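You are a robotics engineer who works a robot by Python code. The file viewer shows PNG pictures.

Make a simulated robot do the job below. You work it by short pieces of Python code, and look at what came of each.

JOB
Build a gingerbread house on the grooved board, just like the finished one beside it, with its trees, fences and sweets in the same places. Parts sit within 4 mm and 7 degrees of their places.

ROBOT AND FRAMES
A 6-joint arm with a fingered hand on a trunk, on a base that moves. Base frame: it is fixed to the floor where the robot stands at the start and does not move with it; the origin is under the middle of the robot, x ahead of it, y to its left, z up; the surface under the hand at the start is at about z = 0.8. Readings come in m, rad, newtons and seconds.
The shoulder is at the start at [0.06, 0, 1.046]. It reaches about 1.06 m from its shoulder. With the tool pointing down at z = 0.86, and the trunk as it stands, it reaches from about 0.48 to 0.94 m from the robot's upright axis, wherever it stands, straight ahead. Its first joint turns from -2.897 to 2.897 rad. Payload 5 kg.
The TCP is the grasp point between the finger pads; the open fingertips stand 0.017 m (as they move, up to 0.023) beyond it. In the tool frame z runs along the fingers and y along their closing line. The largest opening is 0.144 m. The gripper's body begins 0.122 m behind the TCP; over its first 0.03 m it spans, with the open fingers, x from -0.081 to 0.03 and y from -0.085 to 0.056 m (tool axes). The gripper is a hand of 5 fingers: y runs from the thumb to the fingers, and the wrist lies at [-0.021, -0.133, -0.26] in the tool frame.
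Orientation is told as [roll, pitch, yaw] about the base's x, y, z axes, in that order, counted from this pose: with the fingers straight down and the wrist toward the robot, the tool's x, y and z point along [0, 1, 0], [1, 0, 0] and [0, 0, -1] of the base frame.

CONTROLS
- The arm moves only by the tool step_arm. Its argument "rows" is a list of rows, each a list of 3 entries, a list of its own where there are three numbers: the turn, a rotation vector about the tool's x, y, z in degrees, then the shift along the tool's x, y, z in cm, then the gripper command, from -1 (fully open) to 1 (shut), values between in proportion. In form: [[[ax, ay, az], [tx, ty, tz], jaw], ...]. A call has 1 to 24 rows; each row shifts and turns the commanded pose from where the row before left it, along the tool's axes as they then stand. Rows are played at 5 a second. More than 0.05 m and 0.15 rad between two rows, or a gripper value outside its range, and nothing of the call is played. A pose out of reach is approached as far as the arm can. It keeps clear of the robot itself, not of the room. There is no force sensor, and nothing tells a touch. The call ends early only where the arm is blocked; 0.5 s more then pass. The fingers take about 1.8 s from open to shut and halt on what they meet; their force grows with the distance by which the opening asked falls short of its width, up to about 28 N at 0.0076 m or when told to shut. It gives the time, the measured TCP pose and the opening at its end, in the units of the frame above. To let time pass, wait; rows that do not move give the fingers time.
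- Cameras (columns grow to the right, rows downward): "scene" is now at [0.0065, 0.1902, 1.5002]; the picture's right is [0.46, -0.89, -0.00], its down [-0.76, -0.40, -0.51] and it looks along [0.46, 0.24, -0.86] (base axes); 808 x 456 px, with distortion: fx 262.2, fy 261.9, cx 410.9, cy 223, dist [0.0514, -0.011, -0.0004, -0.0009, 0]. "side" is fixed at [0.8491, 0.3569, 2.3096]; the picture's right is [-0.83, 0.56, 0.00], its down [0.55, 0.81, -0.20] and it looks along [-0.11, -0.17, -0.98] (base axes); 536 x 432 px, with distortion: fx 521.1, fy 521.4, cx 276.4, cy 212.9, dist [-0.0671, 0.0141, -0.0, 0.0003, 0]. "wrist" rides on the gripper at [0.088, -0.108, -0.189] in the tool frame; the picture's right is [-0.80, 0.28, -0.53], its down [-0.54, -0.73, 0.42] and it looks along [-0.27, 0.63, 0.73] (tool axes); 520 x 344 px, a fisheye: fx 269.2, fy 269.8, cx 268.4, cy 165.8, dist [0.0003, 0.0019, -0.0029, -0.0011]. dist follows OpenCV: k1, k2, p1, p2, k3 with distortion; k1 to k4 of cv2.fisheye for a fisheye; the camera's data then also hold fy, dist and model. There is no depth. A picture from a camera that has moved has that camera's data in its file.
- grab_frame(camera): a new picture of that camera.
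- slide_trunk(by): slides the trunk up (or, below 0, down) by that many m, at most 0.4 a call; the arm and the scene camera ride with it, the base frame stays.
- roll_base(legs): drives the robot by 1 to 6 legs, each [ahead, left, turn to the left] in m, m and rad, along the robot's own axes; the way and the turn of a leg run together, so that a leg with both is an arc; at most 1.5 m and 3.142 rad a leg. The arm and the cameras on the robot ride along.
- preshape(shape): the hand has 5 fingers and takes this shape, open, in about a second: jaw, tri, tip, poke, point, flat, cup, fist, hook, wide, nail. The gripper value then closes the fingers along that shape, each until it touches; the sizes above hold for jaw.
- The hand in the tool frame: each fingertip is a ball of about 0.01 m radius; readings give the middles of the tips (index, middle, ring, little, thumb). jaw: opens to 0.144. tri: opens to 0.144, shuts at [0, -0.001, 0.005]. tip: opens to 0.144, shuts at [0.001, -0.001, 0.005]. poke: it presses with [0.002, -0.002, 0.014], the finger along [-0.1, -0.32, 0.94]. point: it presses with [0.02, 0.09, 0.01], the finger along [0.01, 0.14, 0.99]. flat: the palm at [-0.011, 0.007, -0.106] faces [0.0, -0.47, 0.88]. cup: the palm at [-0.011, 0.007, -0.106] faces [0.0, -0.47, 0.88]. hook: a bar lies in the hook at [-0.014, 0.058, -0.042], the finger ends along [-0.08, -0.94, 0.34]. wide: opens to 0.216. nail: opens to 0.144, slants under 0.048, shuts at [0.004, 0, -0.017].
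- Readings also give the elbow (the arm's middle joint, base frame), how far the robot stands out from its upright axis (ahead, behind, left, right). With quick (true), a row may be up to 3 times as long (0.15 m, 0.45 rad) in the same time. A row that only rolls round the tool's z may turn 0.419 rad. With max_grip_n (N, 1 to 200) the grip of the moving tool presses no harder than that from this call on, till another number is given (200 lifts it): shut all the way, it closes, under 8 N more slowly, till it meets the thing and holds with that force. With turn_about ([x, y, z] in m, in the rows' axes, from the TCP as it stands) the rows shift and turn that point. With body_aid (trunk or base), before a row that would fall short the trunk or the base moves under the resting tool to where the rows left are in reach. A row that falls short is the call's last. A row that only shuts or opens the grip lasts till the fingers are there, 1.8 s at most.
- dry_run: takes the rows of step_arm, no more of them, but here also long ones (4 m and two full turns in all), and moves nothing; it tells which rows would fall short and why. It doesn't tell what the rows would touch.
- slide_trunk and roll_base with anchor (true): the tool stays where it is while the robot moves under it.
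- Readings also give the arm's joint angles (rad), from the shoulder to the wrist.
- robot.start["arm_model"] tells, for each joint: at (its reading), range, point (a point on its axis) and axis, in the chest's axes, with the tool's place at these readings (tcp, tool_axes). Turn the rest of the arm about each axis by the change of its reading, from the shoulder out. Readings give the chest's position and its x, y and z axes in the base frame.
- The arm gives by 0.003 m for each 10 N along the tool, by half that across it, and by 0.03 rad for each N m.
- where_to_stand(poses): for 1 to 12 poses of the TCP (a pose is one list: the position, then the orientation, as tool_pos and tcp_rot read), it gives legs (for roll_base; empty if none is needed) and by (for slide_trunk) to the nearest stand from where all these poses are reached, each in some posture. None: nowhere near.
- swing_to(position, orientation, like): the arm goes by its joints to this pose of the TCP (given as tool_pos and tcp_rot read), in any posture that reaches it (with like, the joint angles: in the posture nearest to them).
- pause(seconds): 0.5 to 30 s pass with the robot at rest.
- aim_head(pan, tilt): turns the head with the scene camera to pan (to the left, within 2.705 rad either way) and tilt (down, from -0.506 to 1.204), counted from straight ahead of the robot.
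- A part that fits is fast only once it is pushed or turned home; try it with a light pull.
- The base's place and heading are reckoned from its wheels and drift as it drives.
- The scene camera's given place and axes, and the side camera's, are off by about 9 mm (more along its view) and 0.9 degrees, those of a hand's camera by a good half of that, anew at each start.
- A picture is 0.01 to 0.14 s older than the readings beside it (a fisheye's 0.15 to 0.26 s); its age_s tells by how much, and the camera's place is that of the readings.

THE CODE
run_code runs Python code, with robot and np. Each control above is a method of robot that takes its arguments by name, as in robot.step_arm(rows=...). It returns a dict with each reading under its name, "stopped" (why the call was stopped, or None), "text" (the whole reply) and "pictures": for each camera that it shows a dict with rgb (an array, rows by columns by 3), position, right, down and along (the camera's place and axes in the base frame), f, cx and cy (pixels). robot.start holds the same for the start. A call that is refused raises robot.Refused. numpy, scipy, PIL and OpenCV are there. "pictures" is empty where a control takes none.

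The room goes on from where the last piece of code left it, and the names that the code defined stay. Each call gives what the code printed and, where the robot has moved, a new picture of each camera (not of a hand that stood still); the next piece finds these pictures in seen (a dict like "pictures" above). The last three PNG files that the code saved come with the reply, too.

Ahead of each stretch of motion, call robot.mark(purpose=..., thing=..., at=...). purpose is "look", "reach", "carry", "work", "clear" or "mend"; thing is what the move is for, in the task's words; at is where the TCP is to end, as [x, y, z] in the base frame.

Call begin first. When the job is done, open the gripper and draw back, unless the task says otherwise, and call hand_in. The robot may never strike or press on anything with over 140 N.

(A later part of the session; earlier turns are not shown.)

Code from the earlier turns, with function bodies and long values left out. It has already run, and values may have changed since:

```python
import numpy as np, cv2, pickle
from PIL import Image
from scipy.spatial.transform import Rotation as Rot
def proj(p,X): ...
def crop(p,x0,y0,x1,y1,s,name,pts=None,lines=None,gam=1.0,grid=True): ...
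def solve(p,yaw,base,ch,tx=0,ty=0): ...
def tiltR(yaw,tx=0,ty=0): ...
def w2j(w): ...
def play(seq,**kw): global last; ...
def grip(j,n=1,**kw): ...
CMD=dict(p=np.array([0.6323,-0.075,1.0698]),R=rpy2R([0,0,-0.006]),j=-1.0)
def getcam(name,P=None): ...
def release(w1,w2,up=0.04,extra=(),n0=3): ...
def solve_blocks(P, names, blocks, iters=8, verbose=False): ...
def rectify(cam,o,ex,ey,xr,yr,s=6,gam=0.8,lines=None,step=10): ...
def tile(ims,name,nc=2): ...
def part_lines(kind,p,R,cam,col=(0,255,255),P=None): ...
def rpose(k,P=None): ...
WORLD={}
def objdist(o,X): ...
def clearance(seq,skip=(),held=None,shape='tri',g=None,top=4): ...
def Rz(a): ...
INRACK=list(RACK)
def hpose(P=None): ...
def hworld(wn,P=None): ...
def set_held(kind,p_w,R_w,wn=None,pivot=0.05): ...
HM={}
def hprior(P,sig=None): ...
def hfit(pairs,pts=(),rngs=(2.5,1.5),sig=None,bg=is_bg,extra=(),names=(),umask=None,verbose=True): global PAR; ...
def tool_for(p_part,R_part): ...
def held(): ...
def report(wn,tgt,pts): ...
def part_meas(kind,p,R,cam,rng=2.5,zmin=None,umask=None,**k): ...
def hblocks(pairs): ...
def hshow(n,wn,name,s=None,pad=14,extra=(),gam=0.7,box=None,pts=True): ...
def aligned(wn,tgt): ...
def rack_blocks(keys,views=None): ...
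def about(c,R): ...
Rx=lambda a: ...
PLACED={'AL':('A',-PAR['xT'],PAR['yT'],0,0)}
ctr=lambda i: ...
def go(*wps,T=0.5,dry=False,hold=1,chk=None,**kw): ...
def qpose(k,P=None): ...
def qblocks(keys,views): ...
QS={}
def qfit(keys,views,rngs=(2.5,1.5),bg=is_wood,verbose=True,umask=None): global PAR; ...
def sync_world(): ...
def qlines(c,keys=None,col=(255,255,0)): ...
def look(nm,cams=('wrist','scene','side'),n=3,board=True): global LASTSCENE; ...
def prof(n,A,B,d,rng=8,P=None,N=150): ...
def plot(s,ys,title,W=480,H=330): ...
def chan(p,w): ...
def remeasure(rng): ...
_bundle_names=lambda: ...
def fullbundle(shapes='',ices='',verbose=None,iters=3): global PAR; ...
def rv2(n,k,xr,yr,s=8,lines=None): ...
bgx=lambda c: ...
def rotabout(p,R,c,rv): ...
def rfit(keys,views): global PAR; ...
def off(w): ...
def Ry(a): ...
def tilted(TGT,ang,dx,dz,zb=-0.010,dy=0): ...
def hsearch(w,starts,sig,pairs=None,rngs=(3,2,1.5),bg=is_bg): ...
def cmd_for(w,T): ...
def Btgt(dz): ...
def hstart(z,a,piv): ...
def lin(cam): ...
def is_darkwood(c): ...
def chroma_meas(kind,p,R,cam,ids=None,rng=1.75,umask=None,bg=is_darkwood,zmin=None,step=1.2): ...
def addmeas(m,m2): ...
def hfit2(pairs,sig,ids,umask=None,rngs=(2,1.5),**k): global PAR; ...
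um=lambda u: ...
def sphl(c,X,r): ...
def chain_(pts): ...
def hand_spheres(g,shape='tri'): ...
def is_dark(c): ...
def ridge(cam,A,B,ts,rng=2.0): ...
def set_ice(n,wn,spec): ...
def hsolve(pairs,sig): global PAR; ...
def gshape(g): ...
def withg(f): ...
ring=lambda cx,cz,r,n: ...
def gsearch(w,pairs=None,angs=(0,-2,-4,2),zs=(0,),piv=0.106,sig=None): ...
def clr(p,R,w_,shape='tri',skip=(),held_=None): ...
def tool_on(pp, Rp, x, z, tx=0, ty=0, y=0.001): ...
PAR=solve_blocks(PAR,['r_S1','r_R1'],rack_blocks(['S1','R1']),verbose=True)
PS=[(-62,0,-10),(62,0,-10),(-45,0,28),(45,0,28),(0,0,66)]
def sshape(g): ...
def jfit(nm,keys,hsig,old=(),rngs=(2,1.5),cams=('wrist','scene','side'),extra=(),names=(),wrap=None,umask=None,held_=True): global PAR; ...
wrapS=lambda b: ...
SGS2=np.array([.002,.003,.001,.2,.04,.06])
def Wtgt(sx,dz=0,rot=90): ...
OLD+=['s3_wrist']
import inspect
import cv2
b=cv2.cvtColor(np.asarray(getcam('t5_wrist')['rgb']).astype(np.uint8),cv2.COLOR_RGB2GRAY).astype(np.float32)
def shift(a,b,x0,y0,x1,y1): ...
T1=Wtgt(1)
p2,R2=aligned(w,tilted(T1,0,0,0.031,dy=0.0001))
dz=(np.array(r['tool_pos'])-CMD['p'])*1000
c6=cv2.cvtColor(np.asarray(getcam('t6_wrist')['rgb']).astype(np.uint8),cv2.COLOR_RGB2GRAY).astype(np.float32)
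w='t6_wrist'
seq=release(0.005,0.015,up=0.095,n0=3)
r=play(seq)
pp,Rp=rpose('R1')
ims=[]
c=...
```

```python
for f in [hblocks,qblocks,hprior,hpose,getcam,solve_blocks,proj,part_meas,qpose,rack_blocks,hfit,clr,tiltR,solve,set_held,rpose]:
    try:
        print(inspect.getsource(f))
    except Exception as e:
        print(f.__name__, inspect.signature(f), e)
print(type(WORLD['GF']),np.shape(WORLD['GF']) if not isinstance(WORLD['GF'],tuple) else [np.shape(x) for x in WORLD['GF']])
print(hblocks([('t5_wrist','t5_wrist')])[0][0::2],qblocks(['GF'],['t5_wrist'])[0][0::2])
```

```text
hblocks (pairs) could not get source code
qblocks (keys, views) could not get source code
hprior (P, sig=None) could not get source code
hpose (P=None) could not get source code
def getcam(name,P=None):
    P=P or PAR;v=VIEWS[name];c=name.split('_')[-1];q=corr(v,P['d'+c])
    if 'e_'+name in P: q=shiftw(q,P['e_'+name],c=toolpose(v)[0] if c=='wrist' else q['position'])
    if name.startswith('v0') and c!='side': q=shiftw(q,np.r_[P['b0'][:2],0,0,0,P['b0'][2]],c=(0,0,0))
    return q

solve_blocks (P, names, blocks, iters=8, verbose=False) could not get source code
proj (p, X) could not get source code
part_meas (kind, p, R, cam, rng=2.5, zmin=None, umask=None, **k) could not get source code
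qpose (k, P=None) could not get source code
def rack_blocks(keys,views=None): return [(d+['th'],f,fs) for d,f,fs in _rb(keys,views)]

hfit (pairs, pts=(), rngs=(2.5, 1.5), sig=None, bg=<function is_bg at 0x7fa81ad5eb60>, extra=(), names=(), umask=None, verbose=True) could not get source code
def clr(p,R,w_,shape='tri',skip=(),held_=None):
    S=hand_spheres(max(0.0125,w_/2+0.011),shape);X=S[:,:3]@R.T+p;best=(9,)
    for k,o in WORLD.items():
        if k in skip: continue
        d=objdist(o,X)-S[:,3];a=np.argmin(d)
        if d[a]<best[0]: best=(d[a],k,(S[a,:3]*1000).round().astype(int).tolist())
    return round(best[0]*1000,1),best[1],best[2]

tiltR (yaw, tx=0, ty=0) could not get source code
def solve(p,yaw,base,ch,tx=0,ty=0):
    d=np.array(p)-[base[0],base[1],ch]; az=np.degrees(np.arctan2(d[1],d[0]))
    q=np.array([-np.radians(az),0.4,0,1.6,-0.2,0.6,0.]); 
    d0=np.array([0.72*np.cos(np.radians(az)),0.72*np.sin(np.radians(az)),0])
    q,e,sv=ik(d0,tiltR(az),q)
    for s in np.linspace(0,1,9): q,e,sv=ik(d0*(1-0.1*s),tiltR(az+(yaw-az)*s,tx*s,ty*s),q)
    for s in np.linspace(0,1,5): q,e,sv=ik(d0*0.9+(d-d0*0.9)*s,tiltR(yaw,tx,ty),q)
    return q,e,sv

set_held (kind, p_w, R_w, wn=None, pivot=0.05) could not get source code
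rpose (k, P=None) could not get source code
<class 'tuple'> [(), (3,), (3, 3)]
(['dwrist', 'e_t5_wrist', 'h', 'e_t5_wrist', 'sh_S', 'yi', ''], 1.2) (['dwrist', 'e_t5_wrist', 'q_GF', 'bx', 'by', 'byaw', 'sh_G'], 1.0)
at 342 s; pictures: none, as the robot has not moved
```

```python
from scipy.ndimage import map_coordinates
print(PAR['yi'],PAR['th'])
_xs=np.arange(-57,57.1,1.5);_xs=_xs[np.abs(((_xs-12+12)%24)-12)>2.5]
IC=np.array([(x,k) for k in range(5) for x in _xs if not (k==1 and abs(x)>34)])
PAR['ic']=np.array([0.0785,0.0185,0.008,0.0,0.004,0.0])   # z0,spacing,amp,x0,height,shape
def icpts(idx,P,dx=0,dz=0):
    z0,sp,A,x0,yi,sh=P['ic'];x=IC[idx,0]*1e-3+dx;s=np.abs(np.sin(np.pi*(x-0.012)/0.024))
    return np.c_[x+x0,-yi*np.ones(len(x)),z0-sp*IC[idx,1]-A*s-sh*s*(1-s)+dz]
def ic_meas(p,R,cam,rng=0.004,zmin=None,mask=None):
    idx=np.arange(len(IC));X=icpts(idx,PAR)
    if zmin is not None: idx=idx[X[:,2]>zmin];X=icpts(idx,PAR)
    im=np.asarray(cam['rgb']).astype(float);B=im[...,2];Rr_=im[...,0]
    ds=np.linspace(-rng-0.003,rng+0.003,29);out=[]
    U=np.stack([proj(cam,(X+[0,0,d])@R.T+p) for d in ds],1)
    T=proj(cam,icpts(idx,PAR,dx=0.0005)@R.T+p)-proj(cam,icpts(idx,PAR,dx=-0.0005)@R.T+p)
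    for i in range(len(idx)):
        u=U[i]
        if u.min()<1 or u[:,0].max()>im.shape[1]-2 or u[:,1].max()>im.shape[0]-2: continue
        if mask is not None and mask(u[14]): continue
        b=map_coordinates(B,[u[:,1],u[:,0]],order=1);r_=map_coordinates(Rr_,[u[:,1],u[:,0]],order=1)
        k=int(np.argmax(b));lo=max(b[:k+1].min(),b[k:].min())
        if k<4 or k>24 or b[k]-lo<22: continue
        a0=np.argmin(b[:k+1]);a1=k+np.argmin(b[k:])
        if r_[a0]<1.5*b[a0] or r_[a1]<1.5*b[a1]: continue
        wg=np.clip(b-(lo+0.4*(b[k]-lo)),0,None);wg[:a0]=0;wg[a1:]=0;q=(wg[:,None]*u).sum(0)/wg.sum()
        t=T[i]/np.linalg.norm(T[i]);out.append((idx[i],q[0],q[1],-t[1],t[0]))
    return np.array(out).reshape(-1,5)
def ic_res(m,p,R,cam,P,sig=0.6):
    u=proj(cam,icpts(m[:,0].astype(int),P)@R.T+p);return ((u-m[:,1:3])*m[:,3:5]).sum(1)/sig
vs=['s6_wrist','s7_wrist','t6_wrist','t7_wrist','s4_wrist','s5_wrist','t4_wrist']
for it in range(2):
    ICM={n:ic_meas(*rpose('R1'),getcam(n),zmin=0.004) for n in vs}
    B=[(['ic'],lambda P,n=n:ic_res(ICM[n],*rpose('R1',P),getcam(n,P),P),1.0) for n in vs]+[(['ic'],lambda P:np.array([(P['ic'][4]-0.004)/0.0004]),None)]
    PAR=solve_blocks(PAR,['ic'],B)
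    print(PAR['ic']*1000,{n:(len(ICM[n]),ic_res(ICM[n],*rpose('R1'),getcam(n),PAR,1).mean().round(2),ic_res(ICM[n],*rpose('R1'),getcam(n),PAR,1).std().round(2)) for n in vs})
```

```text
0.003603055601421562 0.0069
[77.9301 18.7128  7.396   0.0495  3.6946 -0.6257] {'s6_wrist': (234, np.float64(-0.01), np.float64(0.25)), 's7_wrist': (231, np.float64(-0.03), np.float64(0.23)), 't6_wrist': (231, np.float64(-0.05), np.float64(0.23)), 't7_wrist': (227, np.float64(0.06), np.float64(0.2)), 's4_wrist': (230, np.float64(0.02), np.float64(0.21)), 's5_wrist': (234, np.float64(-0.03), np.float64(0.24)), 't4_wrist': (227, np.float64(0.07), np.float64(0.23))}
[77.9305 18.7136  7.3981  0.0501  3.6916 -0.6201] {'s6_wrist': (234, np.float64(-0.01), np.float64(0.26)), 's7_wrist': (231, np.float64(-0.03), np.float64(0.23)), 't6_wrist': (231, np.float64(-0.05), np.float64(0.23)), 't7_wrist': (226, np.float64(0.06), np.float64(0.2)), 's4_wrist': (230, np.float64(0.02), np.float64(0.22)), 's5_wrist': (234, np.float64(-0.03), np.float64(0.24)), 't4_wrist': (227, np.float64(0.07), np.float64(0.23))}
at 342 s; pictures: none, as the robot has not moved
```

```python
def Rtgt(sx,dn=0,du=0,dx=0):
    pts=[]
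    for k in ('GF','GB'):
        p,R=qpose(k);pts.append(p+R@np.array([sx*0.02975,0,0.10425]))
    c=(pts[0]+pts[1])/2;d=pts[1]-pts[0];ey=d/np.linalg.norm(d);ex=np.cross(ey,[0,0,1.]);ex/=np.linalg.norm(ex);ez=np.cross(ex,ey)
    u=(-sx*ex+ez)/2**.5;n=(sx*ex+ez)/2**.5;R=np.c_[np.cross(-n,u),-n,u]
    return c+n*(0.0035+dn)+u*(du-0.058)+R[:,0]*dx,R
TL=Rtgt(-1);print(TL[0],TL[1].round(3))
pp,Rp=rpose('R1')
for z in (0.066,0.073):
 for ty in (0,-6,-11):
  for x in (0.0,0.005):
   for tx in (-3,-8):
    p,R=tool_on(pp,Rp,x,z,tx=tx,ty=ty,y=0.002);a=clr(p,R,0.016,'tri',('R1',))
    p2,R2=tool_on(*TL,x,z,tx=tx,ty=ty,y=0.002)
    o=[clr(p2+TL[1][:,2]*s,R2,0.018,'tri',()) for s in (0,0.02,0.04)]
    # hand against the roof itself, in the grip
    WORLD['_r']=('Rf',pp,Rp);S=hand_spheres(0.0125,'tri');S=S[S[:,2]<-0.012];d=objdist(WORLD['_r'],S[:,:3]@R.T+p)-S[:,3];WORLD.pop('_r')
    print(z,ty,x,tx,a,[(float(t[0]),t[1],t[2]) for t in o],(d.min()*1000).round(1),(S[d.argmin(),:3]*1000).round())
print(WORLD['R1'][0])
```

```text
[0.7968 0.1731 0.8868] [[-0.991  0.095  0.095]
 [-0.134 -0.701 -0.701]
 [-0.    -0.707  0.707]]
0.066 0 0.0 -3 (np.float64(73.6), 'BL', [0, -50, -52]) [(6.9, 'GF', [-42, 29, -56]), (17.4, 'GF', [-13, 36, -24]), (19.7, 'GF', [-13, 18, 5])] 7.8 [  0. -25. -12.]
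0.066 0 0.0 -8 (np.float64(66.9), 'BL', [0, -52, -64]) [(12.2, 'GF', [-42, 29, -56]), (18.1, 'GF', [-13, 25, -6]), (20.1, 'GF', [-13, 18, 5])] 9.1 [  0. -25. -12.]
0.066 0 0.005 -3 (np.float64(75.0), 'BL', [0, -51, -58]) [(6.9, 'GF', [-42, 29, -56]), (12.5, 'GF', [-13, 36, -24]), (14.8, 'GF', [-13, 18, 5])] 7.8 [  0. -25. -12.]
0.066 0 0.005 -8 (np.float64(68.3), 'BL', [0, -52, -64]) [(11.6, 'GF', [-13, 44, -38]), (13.1, 'GF', [-13, 25, -6]), (15.3, 'GF', [-13, 18, 5])] 9.1 [  0. -25. -12.]
0.066 -6 0.0 -3 (np.float64(72.0), 'BL', [0, -51, -58]) [(10.9, 'GF', [-42, 29, -56]), (15.7, 'GB', [12, 38, -31]), (20.1, 'GF', [-13, 18, 5])] 7.8 [  0. -25. -12.]
0.066 -6 0.0 -8 (np.float64(65.1), 'BL', [0, -52, -64]) [(13.2, 'GB', [12, 44, -45]), (16.7, 'GB', [12, 35, -24]), (20.5, 'GF', [-13, 18, 5])] 9.0 [  0. -25. -12.]
0.066 -6 0.005 -3 (np.float64(73.1), 'BL', [0, -51, -58]) [(10.1, 'GF', [-42, 29, -56]), (13.9, 'GF', [-13, 18, 5]), (15.3, 'GF', [-13, 18, 5])] 7.8 [  0. -25. -12.]
0.066 -6 0.005 -8 (np.float64(66.1), 'BL', [0, -52, -69]) [(13.9, 'GF', [-13, 18, 5]), (13.9, 'GF', [-13, 18, 5]), (15.9, 'GF', [-13, 18, 5])] 9.0 [  0. -25. -12.]
0.066 -11 0.0 -3 (np.float64(70.9), 'BL', [0, -51, -58]) [(8.1, 'GB', [14, 43, -58]), (12.5, 'GB', [12, 38, -31]), (18.6, 'GB', [12, 32, -17])] 7.8 [  0. -25. -12.]
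0.066 -11 0.0 -8 (np.float64(63.9), 'BL', [0, -52, -69]) [(8.8, 'GB', [12, 44, -45]), (14.0, 'GB', [12, 38, -31]), (20.3, 'GB', [12, 28, -12])] 9.0 [  0. -25. -12.]
0.066 -11 0.005 -3 (np.float64(71.6), 'BL', [0, -51, -58]) [(12.3, 'GB', [14, 43, -58]), (14.1, 'GF', [-13, 18, 5]), (15.9, 'GF', [-13, 18, 5])] 7.8 [  0. -25. -12.]
0.066 -11 0.005 -8 (np.float64(64.5), 'BL', [0, -52, -69]) [(13.7, 'GB', [12, 44, -45]), (14.1, 'GF', [-13, 18, 5]), (16.5, 'GF', [-13, 18, 5])] 9.0 [  0. -25. -12.]
0.073 0 0.0 -3 (np.float64(76.6), 'BL', [0, -50, -52]) [(12.3, 'GF', [-42, 29, -56]), (18.2, 'GF', [-13, 32, -17]), (22.0, 'GF', [-13, 18, 5])] 8.1 [  0. -25. -12.]
0.073 0 0.0 -8 (np.float64(70.3), 'BL', [0, -51, -58]) [(16.9, 'GF', [-13, 40, -31]), (18.5, 'GF', [-13, 21, -1]), (22.8, 'GF', [-13, 18, 5])] 9.1 [  0. -25. -12.]
0.073 0 0.005 -3 (np.float64(77.9), 'BL', [0, -50, -52]) [(11.8, 'GF', [-13, 44, -38]), (13.4, 'GF', [-13, 32, -17]), (17.6, 'GF', [-13, 18, 5])] 8.1 [  0. -25. -12.]
0.073 0 0.005 -8 (np.float64(71.7), 'BL', [0, -51, -58]) [(12.0, 'GF', [-13, 40, -31]), (13.5, 'GF', [-13, 21, -1]), (18.5, 'GF', [-13, 18, 5])] 9.1 [  0. -25. -12.]
0.073 -6 0.0 -3 (np.float64(75.1), 'BL', [0, -50, -52]) [(13.6, 'GB', [12, 41, -38]), (17.1, 'GB', [12, 35, -24]), (22.7, 'GF', [-13, 18, 5])] 8.1 [  0. -25. -12.]
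0.073 -6 0.0 -8 (np.float64(68.7), 'BL', [0, -51, -58]) [(14.3, 'GB', [12, 41, -38]), (18.1, 'GB', [12, 32, -17]), (23.4, 'GB', [12, 18, 5])] 9.1 [  0. -25. -12.]
0.073 -6 0.005 -3 (np.float64(76.2), 'BL', [0, -50, -52]) [(13.9, 'GF', [-13, 18, 5]), (13.9, 'GF', [-13, 18, 5]), (18.4, 'GF', [-13, 18, 5])] 8.1 [  0. -25. -12.]
0.073 -6 0.005 -8 (np.float64(69.8), 'BL', [0, -52, -64]) [(13.9, 'GF', [-13, 18, 5]), (13.9, 'GF', [-13, 18, 5]), (19.3, 'GF', [-13, 18, 5])] 9.1 [  0. -25. -12.]
0.073 -11 0.0 -3 (np.float64(74.1), 'BL', [0, -50, -52]) [(9.6, 'GB', [12, 44, -45]), (14.5, 'GB', [12, 35, -24]), (21.5, 'GB', [12, 28, -12])] 8.1 [  0. -25. -12.]
0.073 -11 0.0 -8 (np.float64(67.5), 'BL', [0, -52, -64]) [(10.6, 'GB', [12, 41, -38]), (16.0, 'GB', [12, 35, -24]), (23.0, 'GB', [12, 25, -6])] 9.1 [  0. -25. -12.]
0.073 -11 0.005 -3 (np.float64(74.9), 'BL', [0, -50, -52]) [(14.1, 'GF', [-13, 18, 5]), (14.1, 'GF', [-13, 18, 5]), (19.2, 'GF', [-13, 18, 5])] 8.1 [  0. -25. -12.]
0.073 -11 0.005 -8 (np.float64(68.2), 'BL', [0, -52, -64]) [(14.1, 'GF', [-13, 18, 5]), (14.1, 'GF', [-13, 18, 5]), (20.1, 'GF', [-13, 18, 5])] 9.1 [  0. -25. -12.]
Rf
at 342 s; pictures: none, as the robot has not moved
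```

```python
GR1=dict(x=0.002,z=0.066,tx=-2,ty=-6,y=0.002)
p,R=tool_on(pp,Rp,**GR1);print(p)
seq=go(dict(p=np.array([CMD['p'][0]-0.01,CMD['p'][1]+0.05,1.005]),j=w2j(0.017),v=0.2),dict(p=np.array([p[0]+0.01,p[1]-0.03,0.99]),R=R,j=w2j(0.017),v=0.22),dict(p=p+[0,0,0.055],R=R,j=w2j(0.017),v=0.12),dry=True,chk=dict(shape='tri',skip=()))
def slerpR(Ra,Rb,s): return Rot.from_rotvec(Rot.from_matrix(Rb@Ra.T).as_rotvec()*s).as_matrix()@Ra
p2,R2=tool_on(*Rtgt(-1,dn=0.024),**GR1);print(p2,R2.round(2))
sv=dict(CMD)
hp=R.T@(pp-p);hR=R.T@Rp
Rm=Rz(-90)@R@Rx(0)
Rm=slerpR(Rz(-90)@R,Rz(90)@R2,0.5)
wpsR=[dict(p=p,R=R),dict(p=p+[0,0,0.09],v=0.12),dict(p=np.array([0.75,0.25,1.04]),R=Rm,v=0.2),dict(p=p2+TL[1]@[0,-0.035,0]+[0,0,0.02],R=R2,v=0.2),dict(p=p2,R=R2,v=0.06)]
seq=go(dict(p=p+[0,0,0.1],R=R),*wpsR,dry=True)
print(clearance(seq[-30:],shape='tri',held=('Rf',hp,hR),skip=('R1',)))
print(robot.start['arm_model'])
```

```text
[0.701  0.334  0.8906]
clear: [('R1', np.float64(16.4), 11.5, [0.0, -19.0, 5.0]), ('GF', np.float64(38.6), 1.5, [12.0, 17.0, 5.0]), ('GB', np.float64(39.5), 1.5, [-13.0, 17.0, 5.0]), ('SR', np.float64(76.7), 0.0, [0.0, -19.0, 5.0])]
{'n': 12, 'err': np.float64(0.0), 'sv': np.float64(0.086), 'dq': np.float64(0.09), 'q': array([-0.19,  0.29,  0.  ,  1.74,  0.39,  1.33, -2.29])}
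[0.8    0.1387 0.9527] [[ 0.98  0.1  -0.19]
 [ 0.2  -0.72  0.66]
 [-0.08 -0.68 -0.73]]
{'n': 44, 'err': np.float64(0.0), 'sv': np.float64(0.085), 'dq': np.float64(0.19), 'q': array([ 0.06,  0.52,  0.  ,  1.32, -0.43,  1.68,  0.78])}
clear: [('BL', np.float64(10.3), 0.0, 'part'), ('GB', np.float64(16.4), 28.5, [12.0, 37.0, -31.0]), ('GF', np.float64(17.0), 28.5, [-13.0, 16.0, 5.0]), ('AL', np.float64(18.4), 0.0, 'part')]
0.010264325715605194
{'at': [0.57439, -0.25185, 0.0, 2.08445, 0.22288, 0.9355, -1.06343], 'range': [[-2.86234, 2.86234], [-1.46608, 2.05949], [0.0, 0.0], [0.03491, 2.56563], [-2.86234, 2.86234], [-2.86234, 2.86234], [-3.00197, 3.00197]], 'point': [[0.0597, 0.0, -0.1714], [0.0597, -0.0001, 0.0003], [0.0374, 0.0143, 0.103], [0.0174, 0.0272, 0.3526], [0.1323, -0.0472, 0.3564], [0.3586, -0.1936, 0.2843], [0.4007, -0.1937, 0.2284]], 'axis': [[0.0003, 0.0001, -1.0], [0.5433, 0.8395, 0.0002], [0.0, 0.0, 0.0], [0.5433, 0.8395, 0.0002], [0.811, -0.5248, -0.2586], [0.906, 0.4196, 0.0557], [0.6017, -0.0011, -0.7987]], 'slides': [False, False, False, False, False, False, False], 'tcp': [0.4919, -0.1726, 0.0241], 'tool_axes': [[0.0013, 1.0, -0.0005], [1.0, -0.0013, -0.0001], [-0.0001, -0.0005, -1.0]]}
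at 342 s; pictures: none, as the robot has not moved
```

```python
robot.mark(purpose='reach',thing='roof',at=p.tolist())
r=go(dict(p=np.array([CMD['p'][0]-0.01,CMD['p'][1]+0.05,1.002]),j=w2j(0.017),v=0.2),dict(p=np.array([p[0]+0.01,p[1]-0.03,0.985]),R=R,j=w2j(0.017),v=0.22),dict(p=p+[0,0,0.053],R=R,j=w2j(0.017),v=0.12),hold=1,chk=dict(shape='tri',skip=(),min=0.005))
look('u1');rfit(['R1'],['u1_wrist','u1_scene','u1_side','s6_wrist','s7_wrist','t6_wrist','t7_wrist']);print(off('u1_wrist')*1000,r['fingertips'])
c=getcam('u1_wrist');m=ic_meas(*rpose('R1'),c,zmin=0.004);e=ic_res(m,*rpose('R1'),c,PAR,1);print(len(m),e.mean(),e.std())
crop(c,110,130,330,344,4,'a.png',lines=part_lines('Rf',*rpose('R1'),c),gam=0.7)
```

```text
clear: [('R1', np.float64(15.0), 11.5, [0.0, -19.0, 5.0]), ('GF', np.float64(37.2), 2.0, [12.0, 17.0, 5.0]), ('GB', np.float64(38.3), 1.5, [-13.0, 17.0, 5.0]), ('SR', np.float64(76.4), 0.0, [0.0, -19.0, 5.0])]
t 345.7 pos [0.7007 0.3359 0.9445] rpy [-5.9  -2.06 98.38] w 0.0132 | meas-cmd mm [-0.3  1.9  0.9] deg [ 0.25  0.   -0.11] stop None chest z 1.0196
board [761.9  93.9] 7.86 sd [array([0.15]), array([0.13]), array([0.99])] {'u1_wrist': (99, np.float64(0.06)), 'u1_scene': (122, np.float64(0.14)), 'u1_side': (158, np.float64(0.07))}
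true-cmd [-1.1  2.1  0.3] [ 0.23  0.03 -0.03]
R1 [-0.7 -0.9  0.3] [-0.5  0.2  0.3] sd [0.1 0.3 0.1] {'s6_wrist': 170, 's7_wrist': 122, 't6_wrist': 109, 't7_wrist': 104, 'u1_wrist': 83, 'u1_scene': 55}
[-1.1133  2.0956  0.3045] [[0.0125, 0.0186, 0.0061], [-0.0119, 0.018, 0.0058], [-0.0358, -0.0094, -0.0796], [-0.0517, -0.0118, -0.0871], [-0.0009, -0.0193, 0.005]]
202 -0.022111131615152747 0.27243597800489777
at 346 s; pictures: scene, wrist, side, a.png
```

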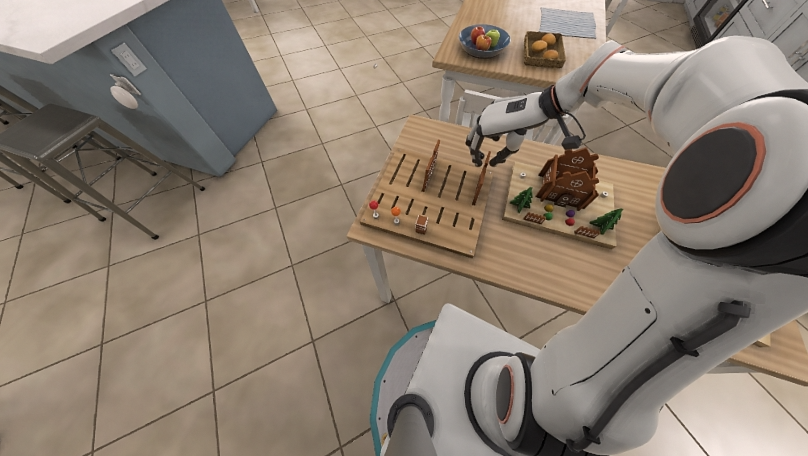

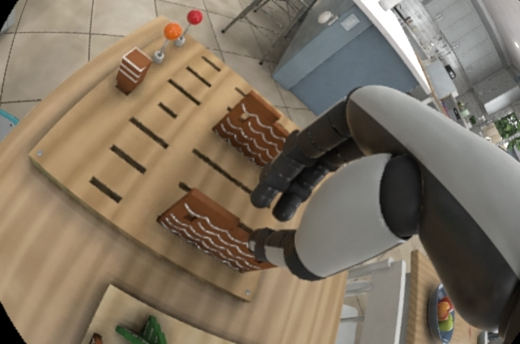

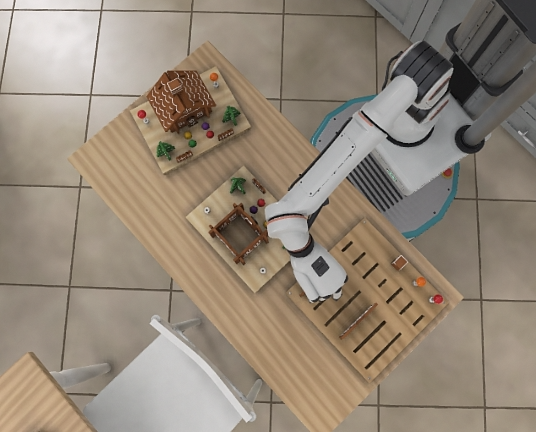

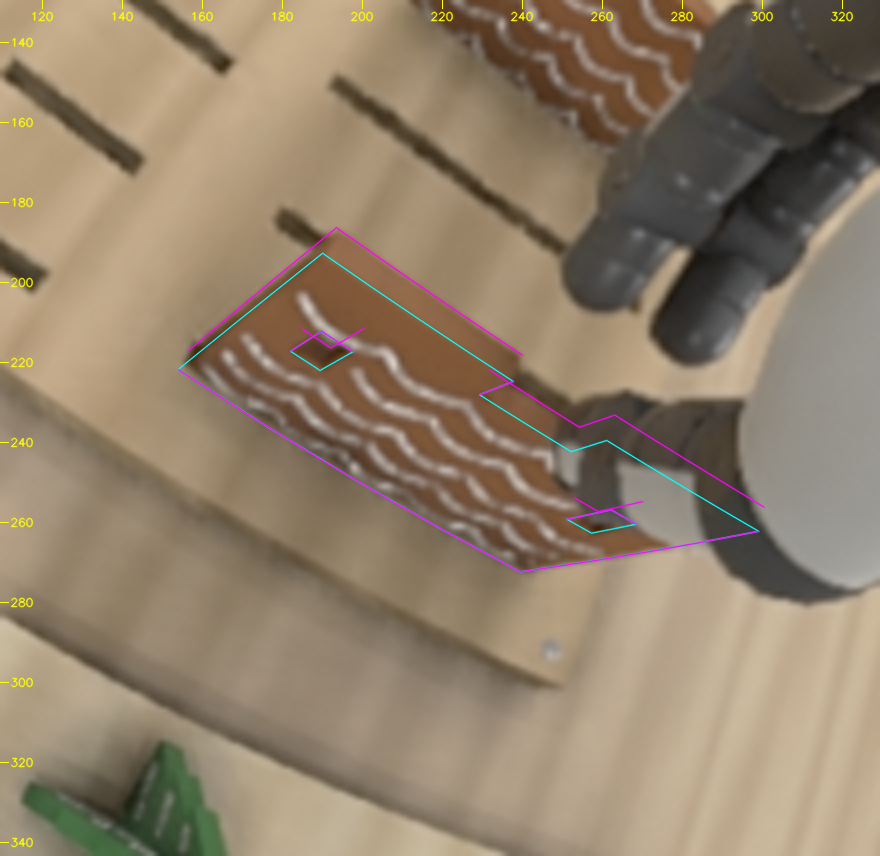

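```python
pp,Rp=rpose('R1');p,R=tool_on(pp,Rp,**GR1);o=off('u1_wrist');pc=p-o*[0.8,0.5,1]
r=go(dict(p=pc,R=R,v=0.07),hold=1,chk=dict(shape='tri',skip=('R1',),min=0.001))
r=grip(1.0,n=2,max_grip_n=14)
print(r['fingertips'])
look('u2',board=False);rfit(['R1'],['u2_wrist','u2_scene','u2_side'])
set_held('Rf',*rpose('R1'),'u2_wrist',pivot=0.066)
robot.mark(purpose='carry',thing='roof',at=tool_for(*Rtgt(-1))[0].tolist())
r=go(dict(p=CMD['p']+[0,0,0.016],v=0.02),hold=1)
INRACK.remove('R1');WORLD.pop('R1',None)
look('u3',board=False)
HIC={}
def icblocks(prs,rng=0.004,mask=None):
    B=[]
    for v,w_ in prs:
        m=ic_meas(*hworld(w_),getcam(v),rng=rng,mask=mask);HIC[v]=m
        if len(m)>5: B.append((['h','e_'+v,'e_'+w_],lambda P,v=v,w_=w_,m=m:ic_res(m,*hworld(w_,P),getcam(v,P),P),1.0))
    return B
SGR=np.array([0.002,0.002,0.004,0.2,0.06,0.06])
prs=[('u3_wrist','u3_wrist'),('u3_scene','u3_wrist')]
hfit(prs,sig=SGR)
hfit(prs,sig=SGR,extra=icblocks(prs[:1]));print({k:len(v) for k,v in HIC.items()},ic_res(HIC['u3_wrist'],*hworld('u3_wrist'),getcam('u3_wrist'),PAR,1).std())
hshow('u3_wrist','u3_wrist','a.png')
```

```text
clear: [('BL', np.float64(72.8), 6.5, [0.0, -50.0, -52.0]), ('AL', np.float64(75.7), 6.5, [0.0, -46.0, -44.0]), ('R2', np.float64(93.3), 6.5, [-13.0, 48.0, -45.0]), ('GF', np.float64(123.5), 6.5, [0.0, -50.0, -52.0])]
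t 347.4 pos [0.7016 0.3331 0.8907] rpy [-5.9  -1.55 98.49] w 0.0132 | meas-cmd mm [-0.3  0.3  0.3] deg [ 0.02 -0.06  0.02] stop None chest z 1.0196
t 348.5 pos [0.7014 0.3332 0.8908] rpy [-5.9  -1.6  98.49] w 0.002 | meas-cmd mm [-0.5  0.4  0.4] deg [ 0.07 -0.05  0.02] stop None chest z 1.0195
[[0.0116, 0.0101, 0.0058], [-0.0129, 0.0113, 0.0049], [-0.0363, -0.0102, -0.0823], [-0.0514, -0.0105, -0.0906], [-0.0002, -0.012, 0.0043]]
true-cmd [-0.4  0.1  0.6] [-0.01 -0.16 -0.11]
R1 [-0.3 -0.7 -0.2] [-0.6  0.1  0.3] sd [0.2 0.3 0.3] {'u2_wrist': 90, 'u2_scene': 38}
t 350.4 pos [0.7018 0.3338 0.9063] rpy [-5.79 -1.55 98.55] w 0.0023 | meas-cmd mm [-0.1  1.  -0.1] deg [-0.    0.06  0.09] stop None chest z 1.0196
true-cmd [ 1.2  1.2 -0.6] [ 0.01 -0.02  0.05]
h [0.4 0.9 2.3] [ 1.3 -1.   1.2] sd [0.1 0.2 0.3] [0.1 0.1 0.1] {'u3_wrist': (134, np.float64(0.14)), 'u3_scene': (72, np.float64(0.29))}
h [0.3 0.8 2.3] [ 1.4 -0.9  1.4] sd [0.1 0.1 0.3] [0.1 0.1 0.1] {'u3_wrist': (147, np.float64(0.19)), 'u3_scene': (71, np.float64(0.29))}
{'u3_wrist': 49} 0.3723547763130943
at 350 s; pictures: scene, wrist, side, a.png
```

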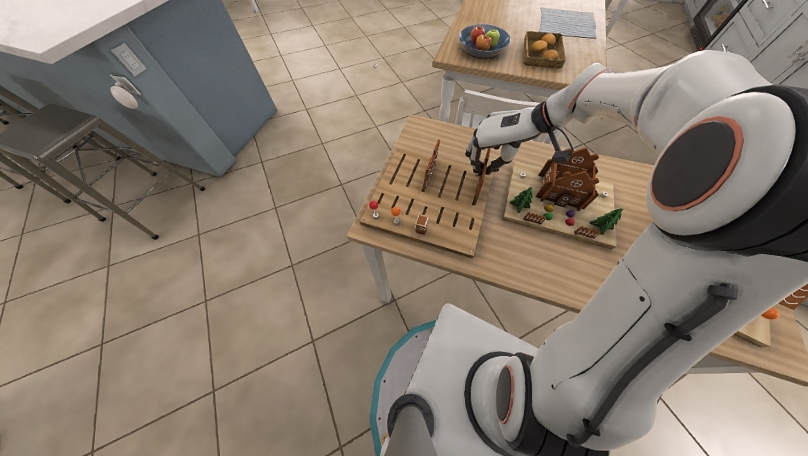

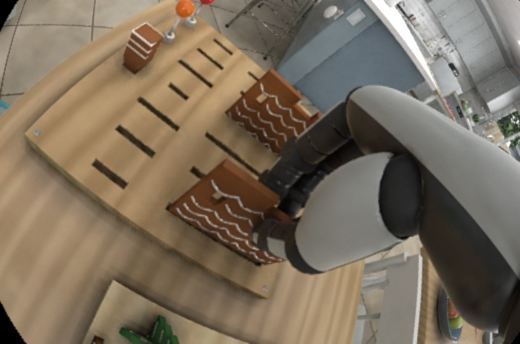

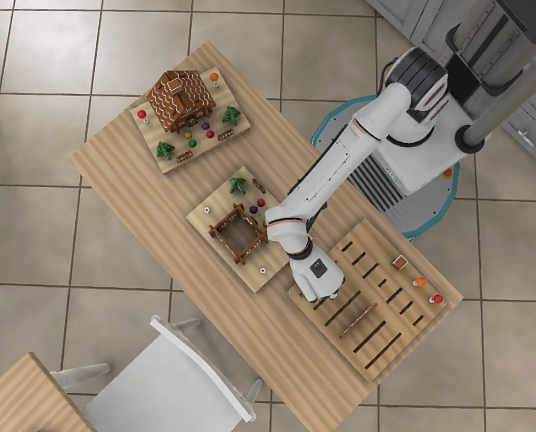

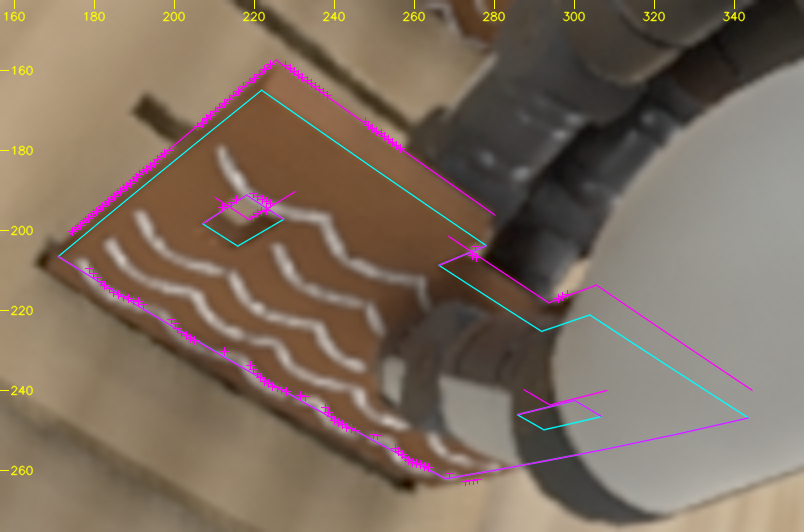

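```python
def ic_lines(p,R,cam,col=(0,255,0)):
    L=[]
    for k in range(5):
        idx=np.where(IC[:,1]==k)[0];L.append(proj(cam,icpts(idx,PAR)@R.T+p))
    return L
def show(cam,box,name,polys=(),pts=(),s=5,gam=0.7):
    x0,y0,x1,y1=box;im=np.asarray(cam['rgb']).astype(np.float32)/255
    M=np.array([[s,0,-s*(x0)+ (s-1)/2],[0,s,-s*(y0)+(s-1)/2]],np.float32)
    o=(255*np.clip(cv2.warpAffine(im,M,(int((x1-x0)*s),int((y1-y0)*s)),flags=cv2.INTER_CUBIC),0,1)**gam).astype(np.uint8).copy()
    f=lambda U:np.round((np.asarray(U)@M[:,:2].T+M[:,2])*16).astype(np.int32)
    for U,col in polys: cv2.polylines(o,[f(U)],False,col,1,cv2.LINE_AA,4)
    for U,col in pts:
        for q in f(U): cv2.circle(o,tuple(int(t) for t in q),32,col,-1,cv2.LINE_AA,4)
    for x in range((int(x0)//10+1)*10,int(x1),10): cv2.putText(o,str(x),(int((x-x0)*s)-10,10),0,0.35,(255,255,0),1)
    for y in range((int(y0)//10+1)*10,int(y1),10): cv2.putText(o,str(y),(0,int((y-y0)*s)+6),0,0.35,(255,255,0),1)
    if name: Image.fromarray(o).save(name)
    return o
from PIL import Image
print(type(HM['u3_wrist']), [type(x) for x in HM['u3_wrist']] if isinstance(HM['u3_wrist'],(list,tuple)) else HM['u3_wrist'].keys() if isinstance(HM['u3_wrist'],dict) else HM['u3_wrist'].shape)
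print(HM['u3_wrist'][0] if isinstance(HM['u3_wrist'],(list,tuple)) else '')
c=getcam('u3_wrist');c2=getcam('u2_wrist')
a1=show(c,(155,150,305,275),None,[(U,(0,255,0)) for U in ic_lines(*hworld('u3_wrist'),c)],[(HIC['u3_wrist'][:,1:3],(255,0,0))],s=6)
a2=show(c2,(155,150,305,275),None,[(U,(0,255,0)) for U in ic_lines(*rpose('R1'),c2)],s=6)
Image.fromarray(a1).save('a.png');Image.fromarray(a2).save('b.png')
```

```text
<class 'dict'> dict_keys(['i', 'uv', 'n', 'g', 'rc', 'rn', 'sel'])
at 350 s; pictures: a.png, b.png
```

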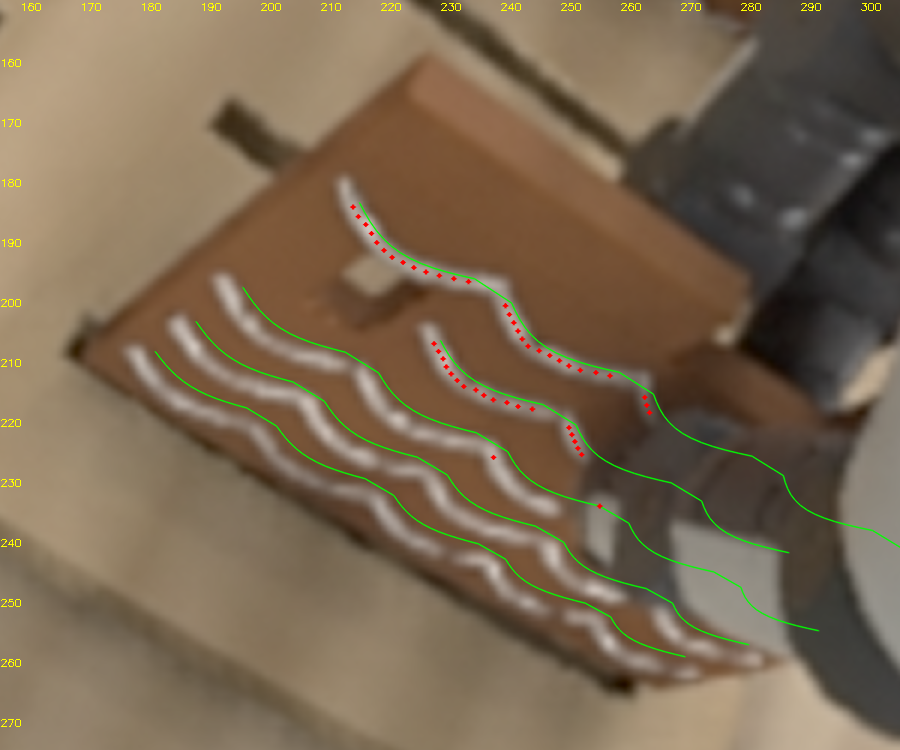

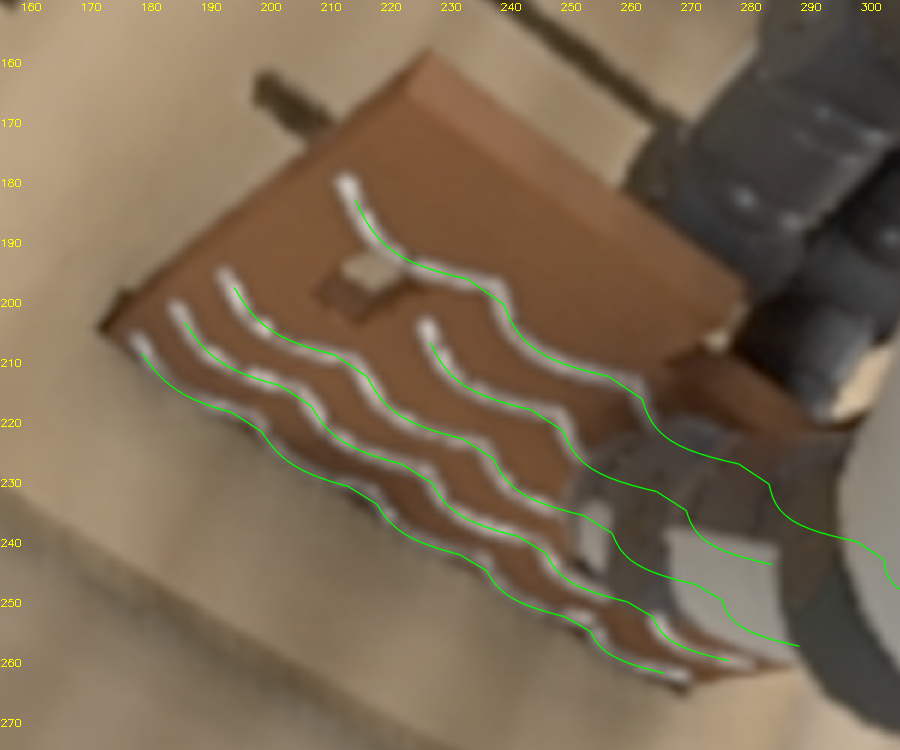

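```python
def ifit(prs,sig=SGR,rngs=(0.007,0.005,0.004,0.004),mask=None):
    global PAR
    for rng in rngs:
        B=icblocks(prs,rng=rng,mask=mask)+[(['h'],lambda P:hprior(P,sig),None)]
        PAR=solve_blocks(PAR,['h'],B)
    print('ice h',(1000*hprior(PAR,np.ones(6))[:3]).round(1),np.degrees(PAR['h'][3:]).round(1),solve_blocks.sd['h'].round(1),{v:(len(HIC[v]),ic_res(HIC[v],*hworld(w_),getcam(v),PAR,1).std().round(2)) for v,w_ in prs if len(HIC[v])})
PAR['h']=np.zeros(6)
ifit(prs[:1])
hfit(prs,sig=SGR,extra=icblocks(prs[:1]),rngs=(1.2,1.0));print(ic_res(HIC['u3_wrist'],*hworld('u3_wrist'),getcam('u3_wrist'),PAR,1).std())
hshow('u3_wrist','u3_wrist','a.png')
show(c,(155,150,305,275),'b.png',[(U,(0,255,0)) for U in ic_lines(*hworld('u3_wrist'),c)],[(HIC['u3_wrist'][:,1:3],(255,0,0))],s=6);
```

```text
ice h [-0.3 -0.5  1.7] [-0.5 -0.5  1.4] [0.5 0.5 1.1 3.7 4.2 2.8] {'u3_wrist': (203, np.float64(0.31))}
h [0.  0.2 1. ] [-0.9 -0.2  1.5] sd [0.1 0.1 0.3] [0.1 0.1 0.1] {'u3_wrist': (103, np.float64(0.12)), 'u3_scene': (56, np.float64(0.13))}
0.34966629345945566
at 350 s; pictures: a.png, b.png
```

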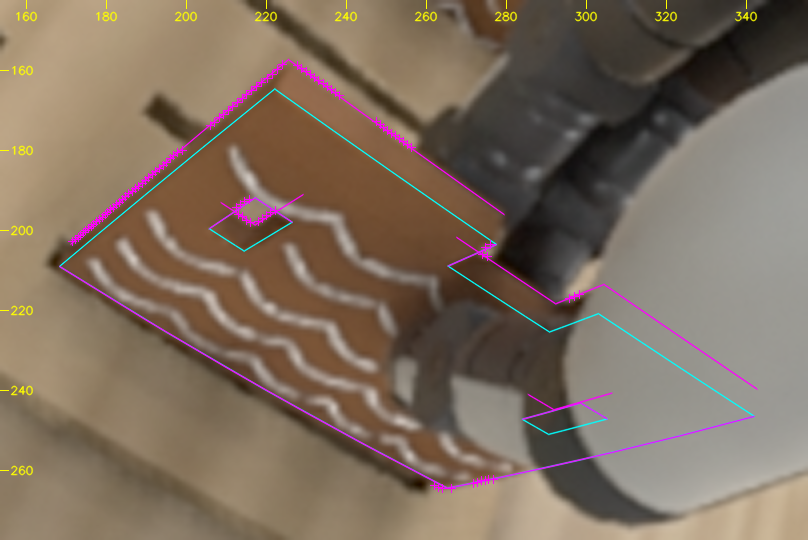

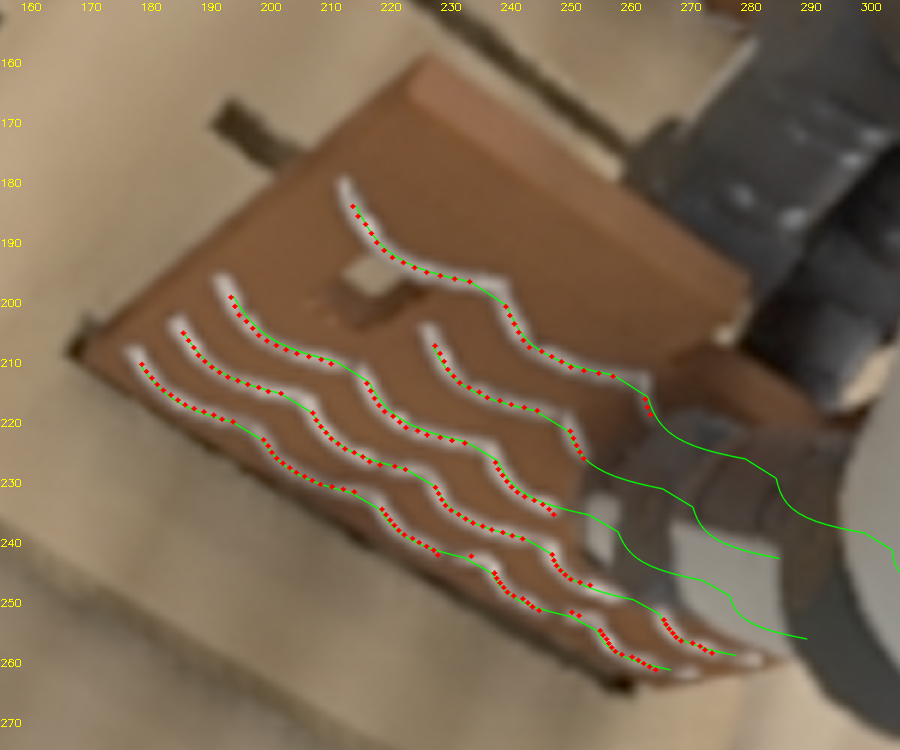

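```python
def toolR(yaw,tilt): return Rz(yaw)@Rx(-tilt)@hpose()[1].T
TL=Rtgt(-1);print(np.degrees(Rot.from_matrix(TL[1].T@Rz(-172.2)@Rx(-45)).as_rotvec()))
p0=CMD['p'].copy();ph,Rh=tool_for(*Rtgt(-1,dn=0.030));n=-TL[1][:,1]
wps=[dict(p=p0+[0,0,0.085],v=0.12),
     dict(p=np.array([0.725,0.295,1.035]),R=toolR(-40,8),v=0.2),
     dict(p=np.array([0.755,0.245,1.045]),R=toolR(-95,22),v=0.2),
     dict(p=np.array([0.785,0.20,1.025]),R=toolR(-145,36),v=0.2),
     dict(p=ph+n*0.03+[0,0,0.005],R=Rh,v=0.15),dict(p=ph,R=Rh,v=0.06)]
seq=go(*wps,dry=True,chk=dict(shape='tri',held=held(),skip=()))
r=go(*wps,hold=2,chk=dict(shape='tri',held=held(),skip=(),min=0.008))
look('u4',board=False)
prs=[('u4_wrist','u4_wrist')]
ifit(prs,rngs=(0.007,0.007,0.005,0.004,0.004))
c=getcam('u4_wrist');show(c,(140,120,340,300),'b.png',[(U,(0,255,0)) for U in ic_lines(*hworld('u4_wrist'),c)],[(HIC['u4_wrist'][:,1:3],(255,0,0))],s=4.5);
```

```text
[-0.     -0.0411  0.0347]
clear: [('GF', np.float64(17.4), 32.5, [-13.0, 31.0, -24.0]), ('GB', np.float64(17.5), 32.5, [12.0, 34.0, -31.0]), ('BL', np.float64(24.0), 32.5, 'part'), ('AL', np.float64(27.4), 33.0, 'part')]
{'n': 33, 'err': np.float64(0.0), 'sv': np.float64(0.079), 'dq': np.float64(0.21), 'q': array([ 0.04,  0.53,  0.  ,  1.29, -0.46,  1.72,  0.8 ])}
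clear: [('GF', np.float64(17.4), 32.5, [-13.0, 31.0, -24.0]), ('GB', np.float64(17.5), 32.5, [12.0, 34.0, -31.0]), ('BL', np.float64(24.0), 32.5, 'part'), ('AL', np.float64(27.4), 33.0, 'part')]
t 358.6 pos [0.7977 0.1448 0.9573] rpy [ -7.62  41.83 -84.68] w 0.0023 | meas-cmd mm [-1.4  0.5 -0.7] deg [-0.16  0.12 -0.09] stop None chest z 1.0195
true-cmd [-1.3 -0.3 -1.2] [-0.37  0.06  0.04]
ice h [-0.6 -0.8  1.9] [ 0.2 -0.9  1.9] [0.6 0.5 1.2 3.8 4.3 2.8] {'u4_wrist': (195, np.float64(0.28))}
at 359 s; pictures: scene, wrist, side, b.png
```

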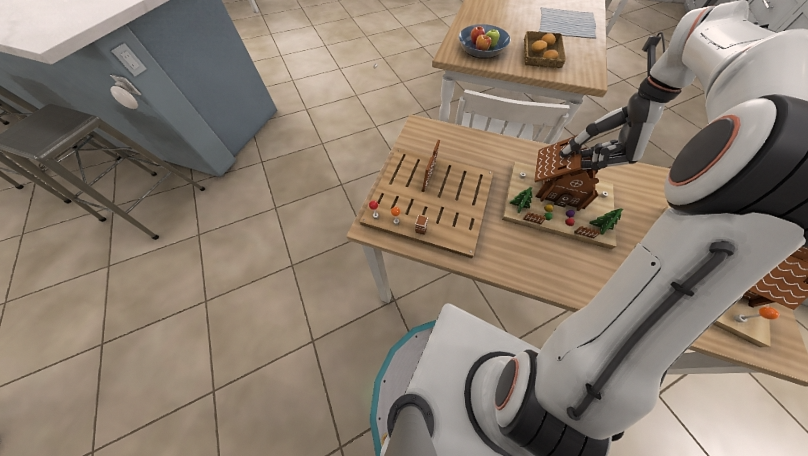

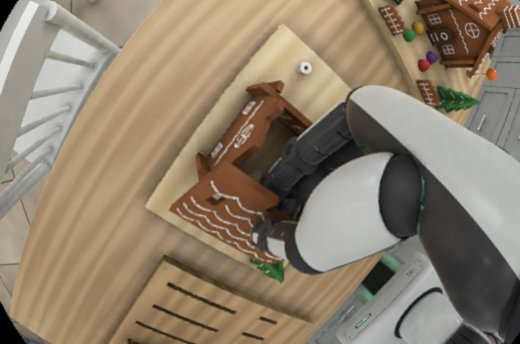

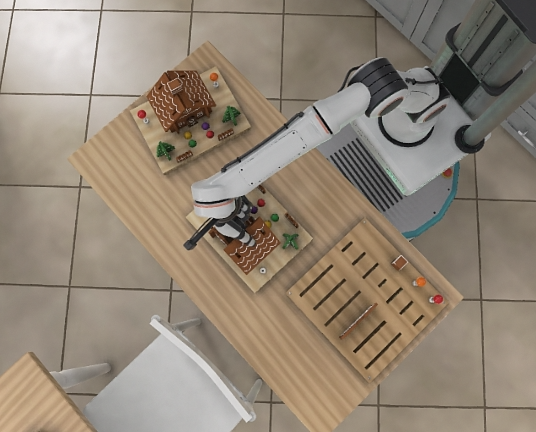

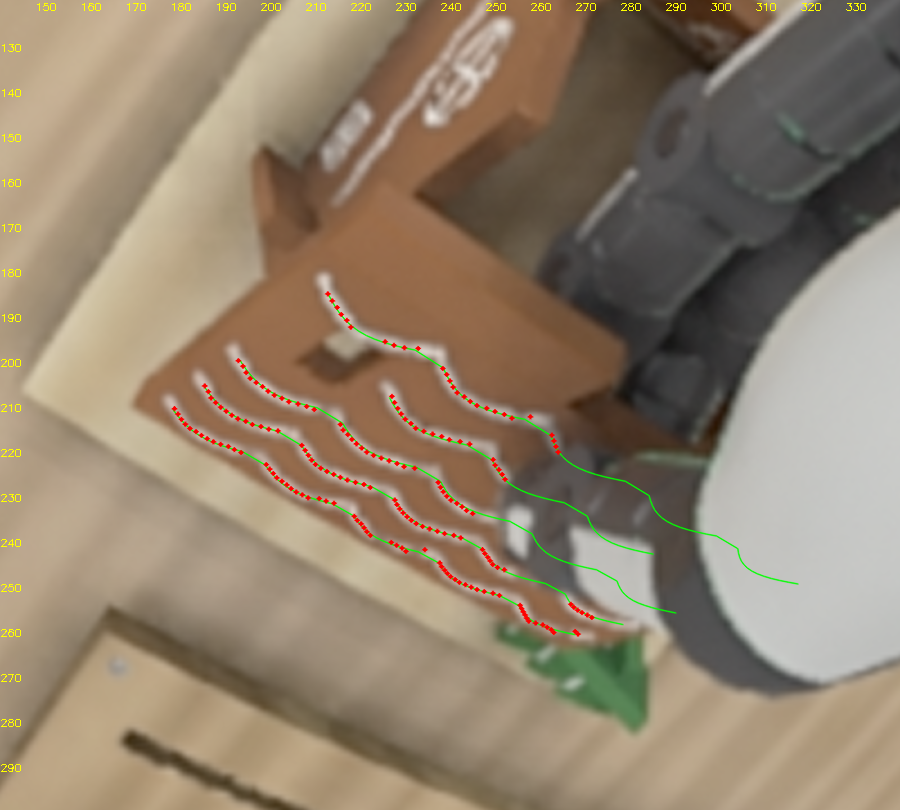

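```python
look('u4',board=True)
prs=[('u4_wrist','u4_wrist'),('u4_scene','u4_wrist'),('u4_side','u4_wrist')]
ifit(prs[:1],rngs=(0.004,))
PR=[(-45,3.5,58),(45,3.5,58),(0,3.5,99),(0,3.5,-10)]
jfit('u4',['GF','GB','SL','SR'],SGR,old=OLD+['s7_wrist','t7_wrist'],rngs=(1.5,1.2),extra=icblocks(prs[:1]));w='u4_wrist';report(w,Rtgt(-1),PR)
for v in ('u4_scene','u4_side'):
    m=ic_meas(*hworld(w),getcam(v),rng=0.005);e=ic_res(m,*hworld(w),getcam(v),PAR,1) if len(m) else np.zeros(1);print(v,len(m),e.mean(),e.std())
hshow(w,w,'a.png',extra=qlines(getcam(w),['GB','SR']),box=(150,70,320,270))
hshow('u4_scene',w,'b.png',extra=qlines(getcam('u4_scene'),['GF']),box=(520,130,610,215))
hshow('u4_side',w,'c.png',extra=qlines(getcam('u4_side'),['GB']),box=(200,200,295,290))
```

```text
board [761.8  94.1] 7.98 sd [array([0.18]), array([0.17]), array([1.08])] {'u4_wrist': (282, np.float64(0.09)), 'u4_scene': (113, np.float64(0.12)), 'u4_side': (142, np.float64(0.1))}
true-cmd [-0.6 -0.4 -0.5] [-0.41 -0.   -0.03]
ice h [-0.6 -0.8  1.9] [ 0.1 -0.9  1.9] [0.6 0.5 1.2 3.8 4.3 2.8] {'u4_wrist': (195, np.float64(0.28))}
GF [-0.3  0.4  1.4] [-0.1 -0.1 -0.2] {'u4_scene': 27}
GB [-0.1  0.3  1.4] [-0.1  0.1 -0.1] {'u4_wrist': 26, 'u4_scene': 16, 'u4_side': 6}
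SL [ 0.5 -0.9  2.2] [-0.   0.1  0.1] {'u4_wrist': 28, 'u4_scene': 10, 'u4_side': 21}
SR [-0.2  0.5  1. ] [-0.   0.8  0.1] {'u4_wrist': 48, 'u4_scene': 13, 'u4_side': 6}
h [ 0.1  1.1 -0.8] [-0.8 -0.8  2.1] sd [0.1 0.2 0.3] {'u4_wrist': 87, 'u4_scene': 58, 'u4_side': 89}
true-cmd [-0.3 -0.3 -0.5] [-0.46  0.09 -0.01]
offsets [[0.4, -28.7, -2.6], [0.4, -28.0, -1.4], [-0.2, -28.7, -2.0], [1.3, -27.8, -2.0]] rot [ 0.5 -0.8  0.4]
u4_scene 236 0.44505636659124836 0.30781217716511106
u4_side 261 0.3349095725908049 0.22665190750505912
at 359 s; pictures: a.png, b.png, c.png
```

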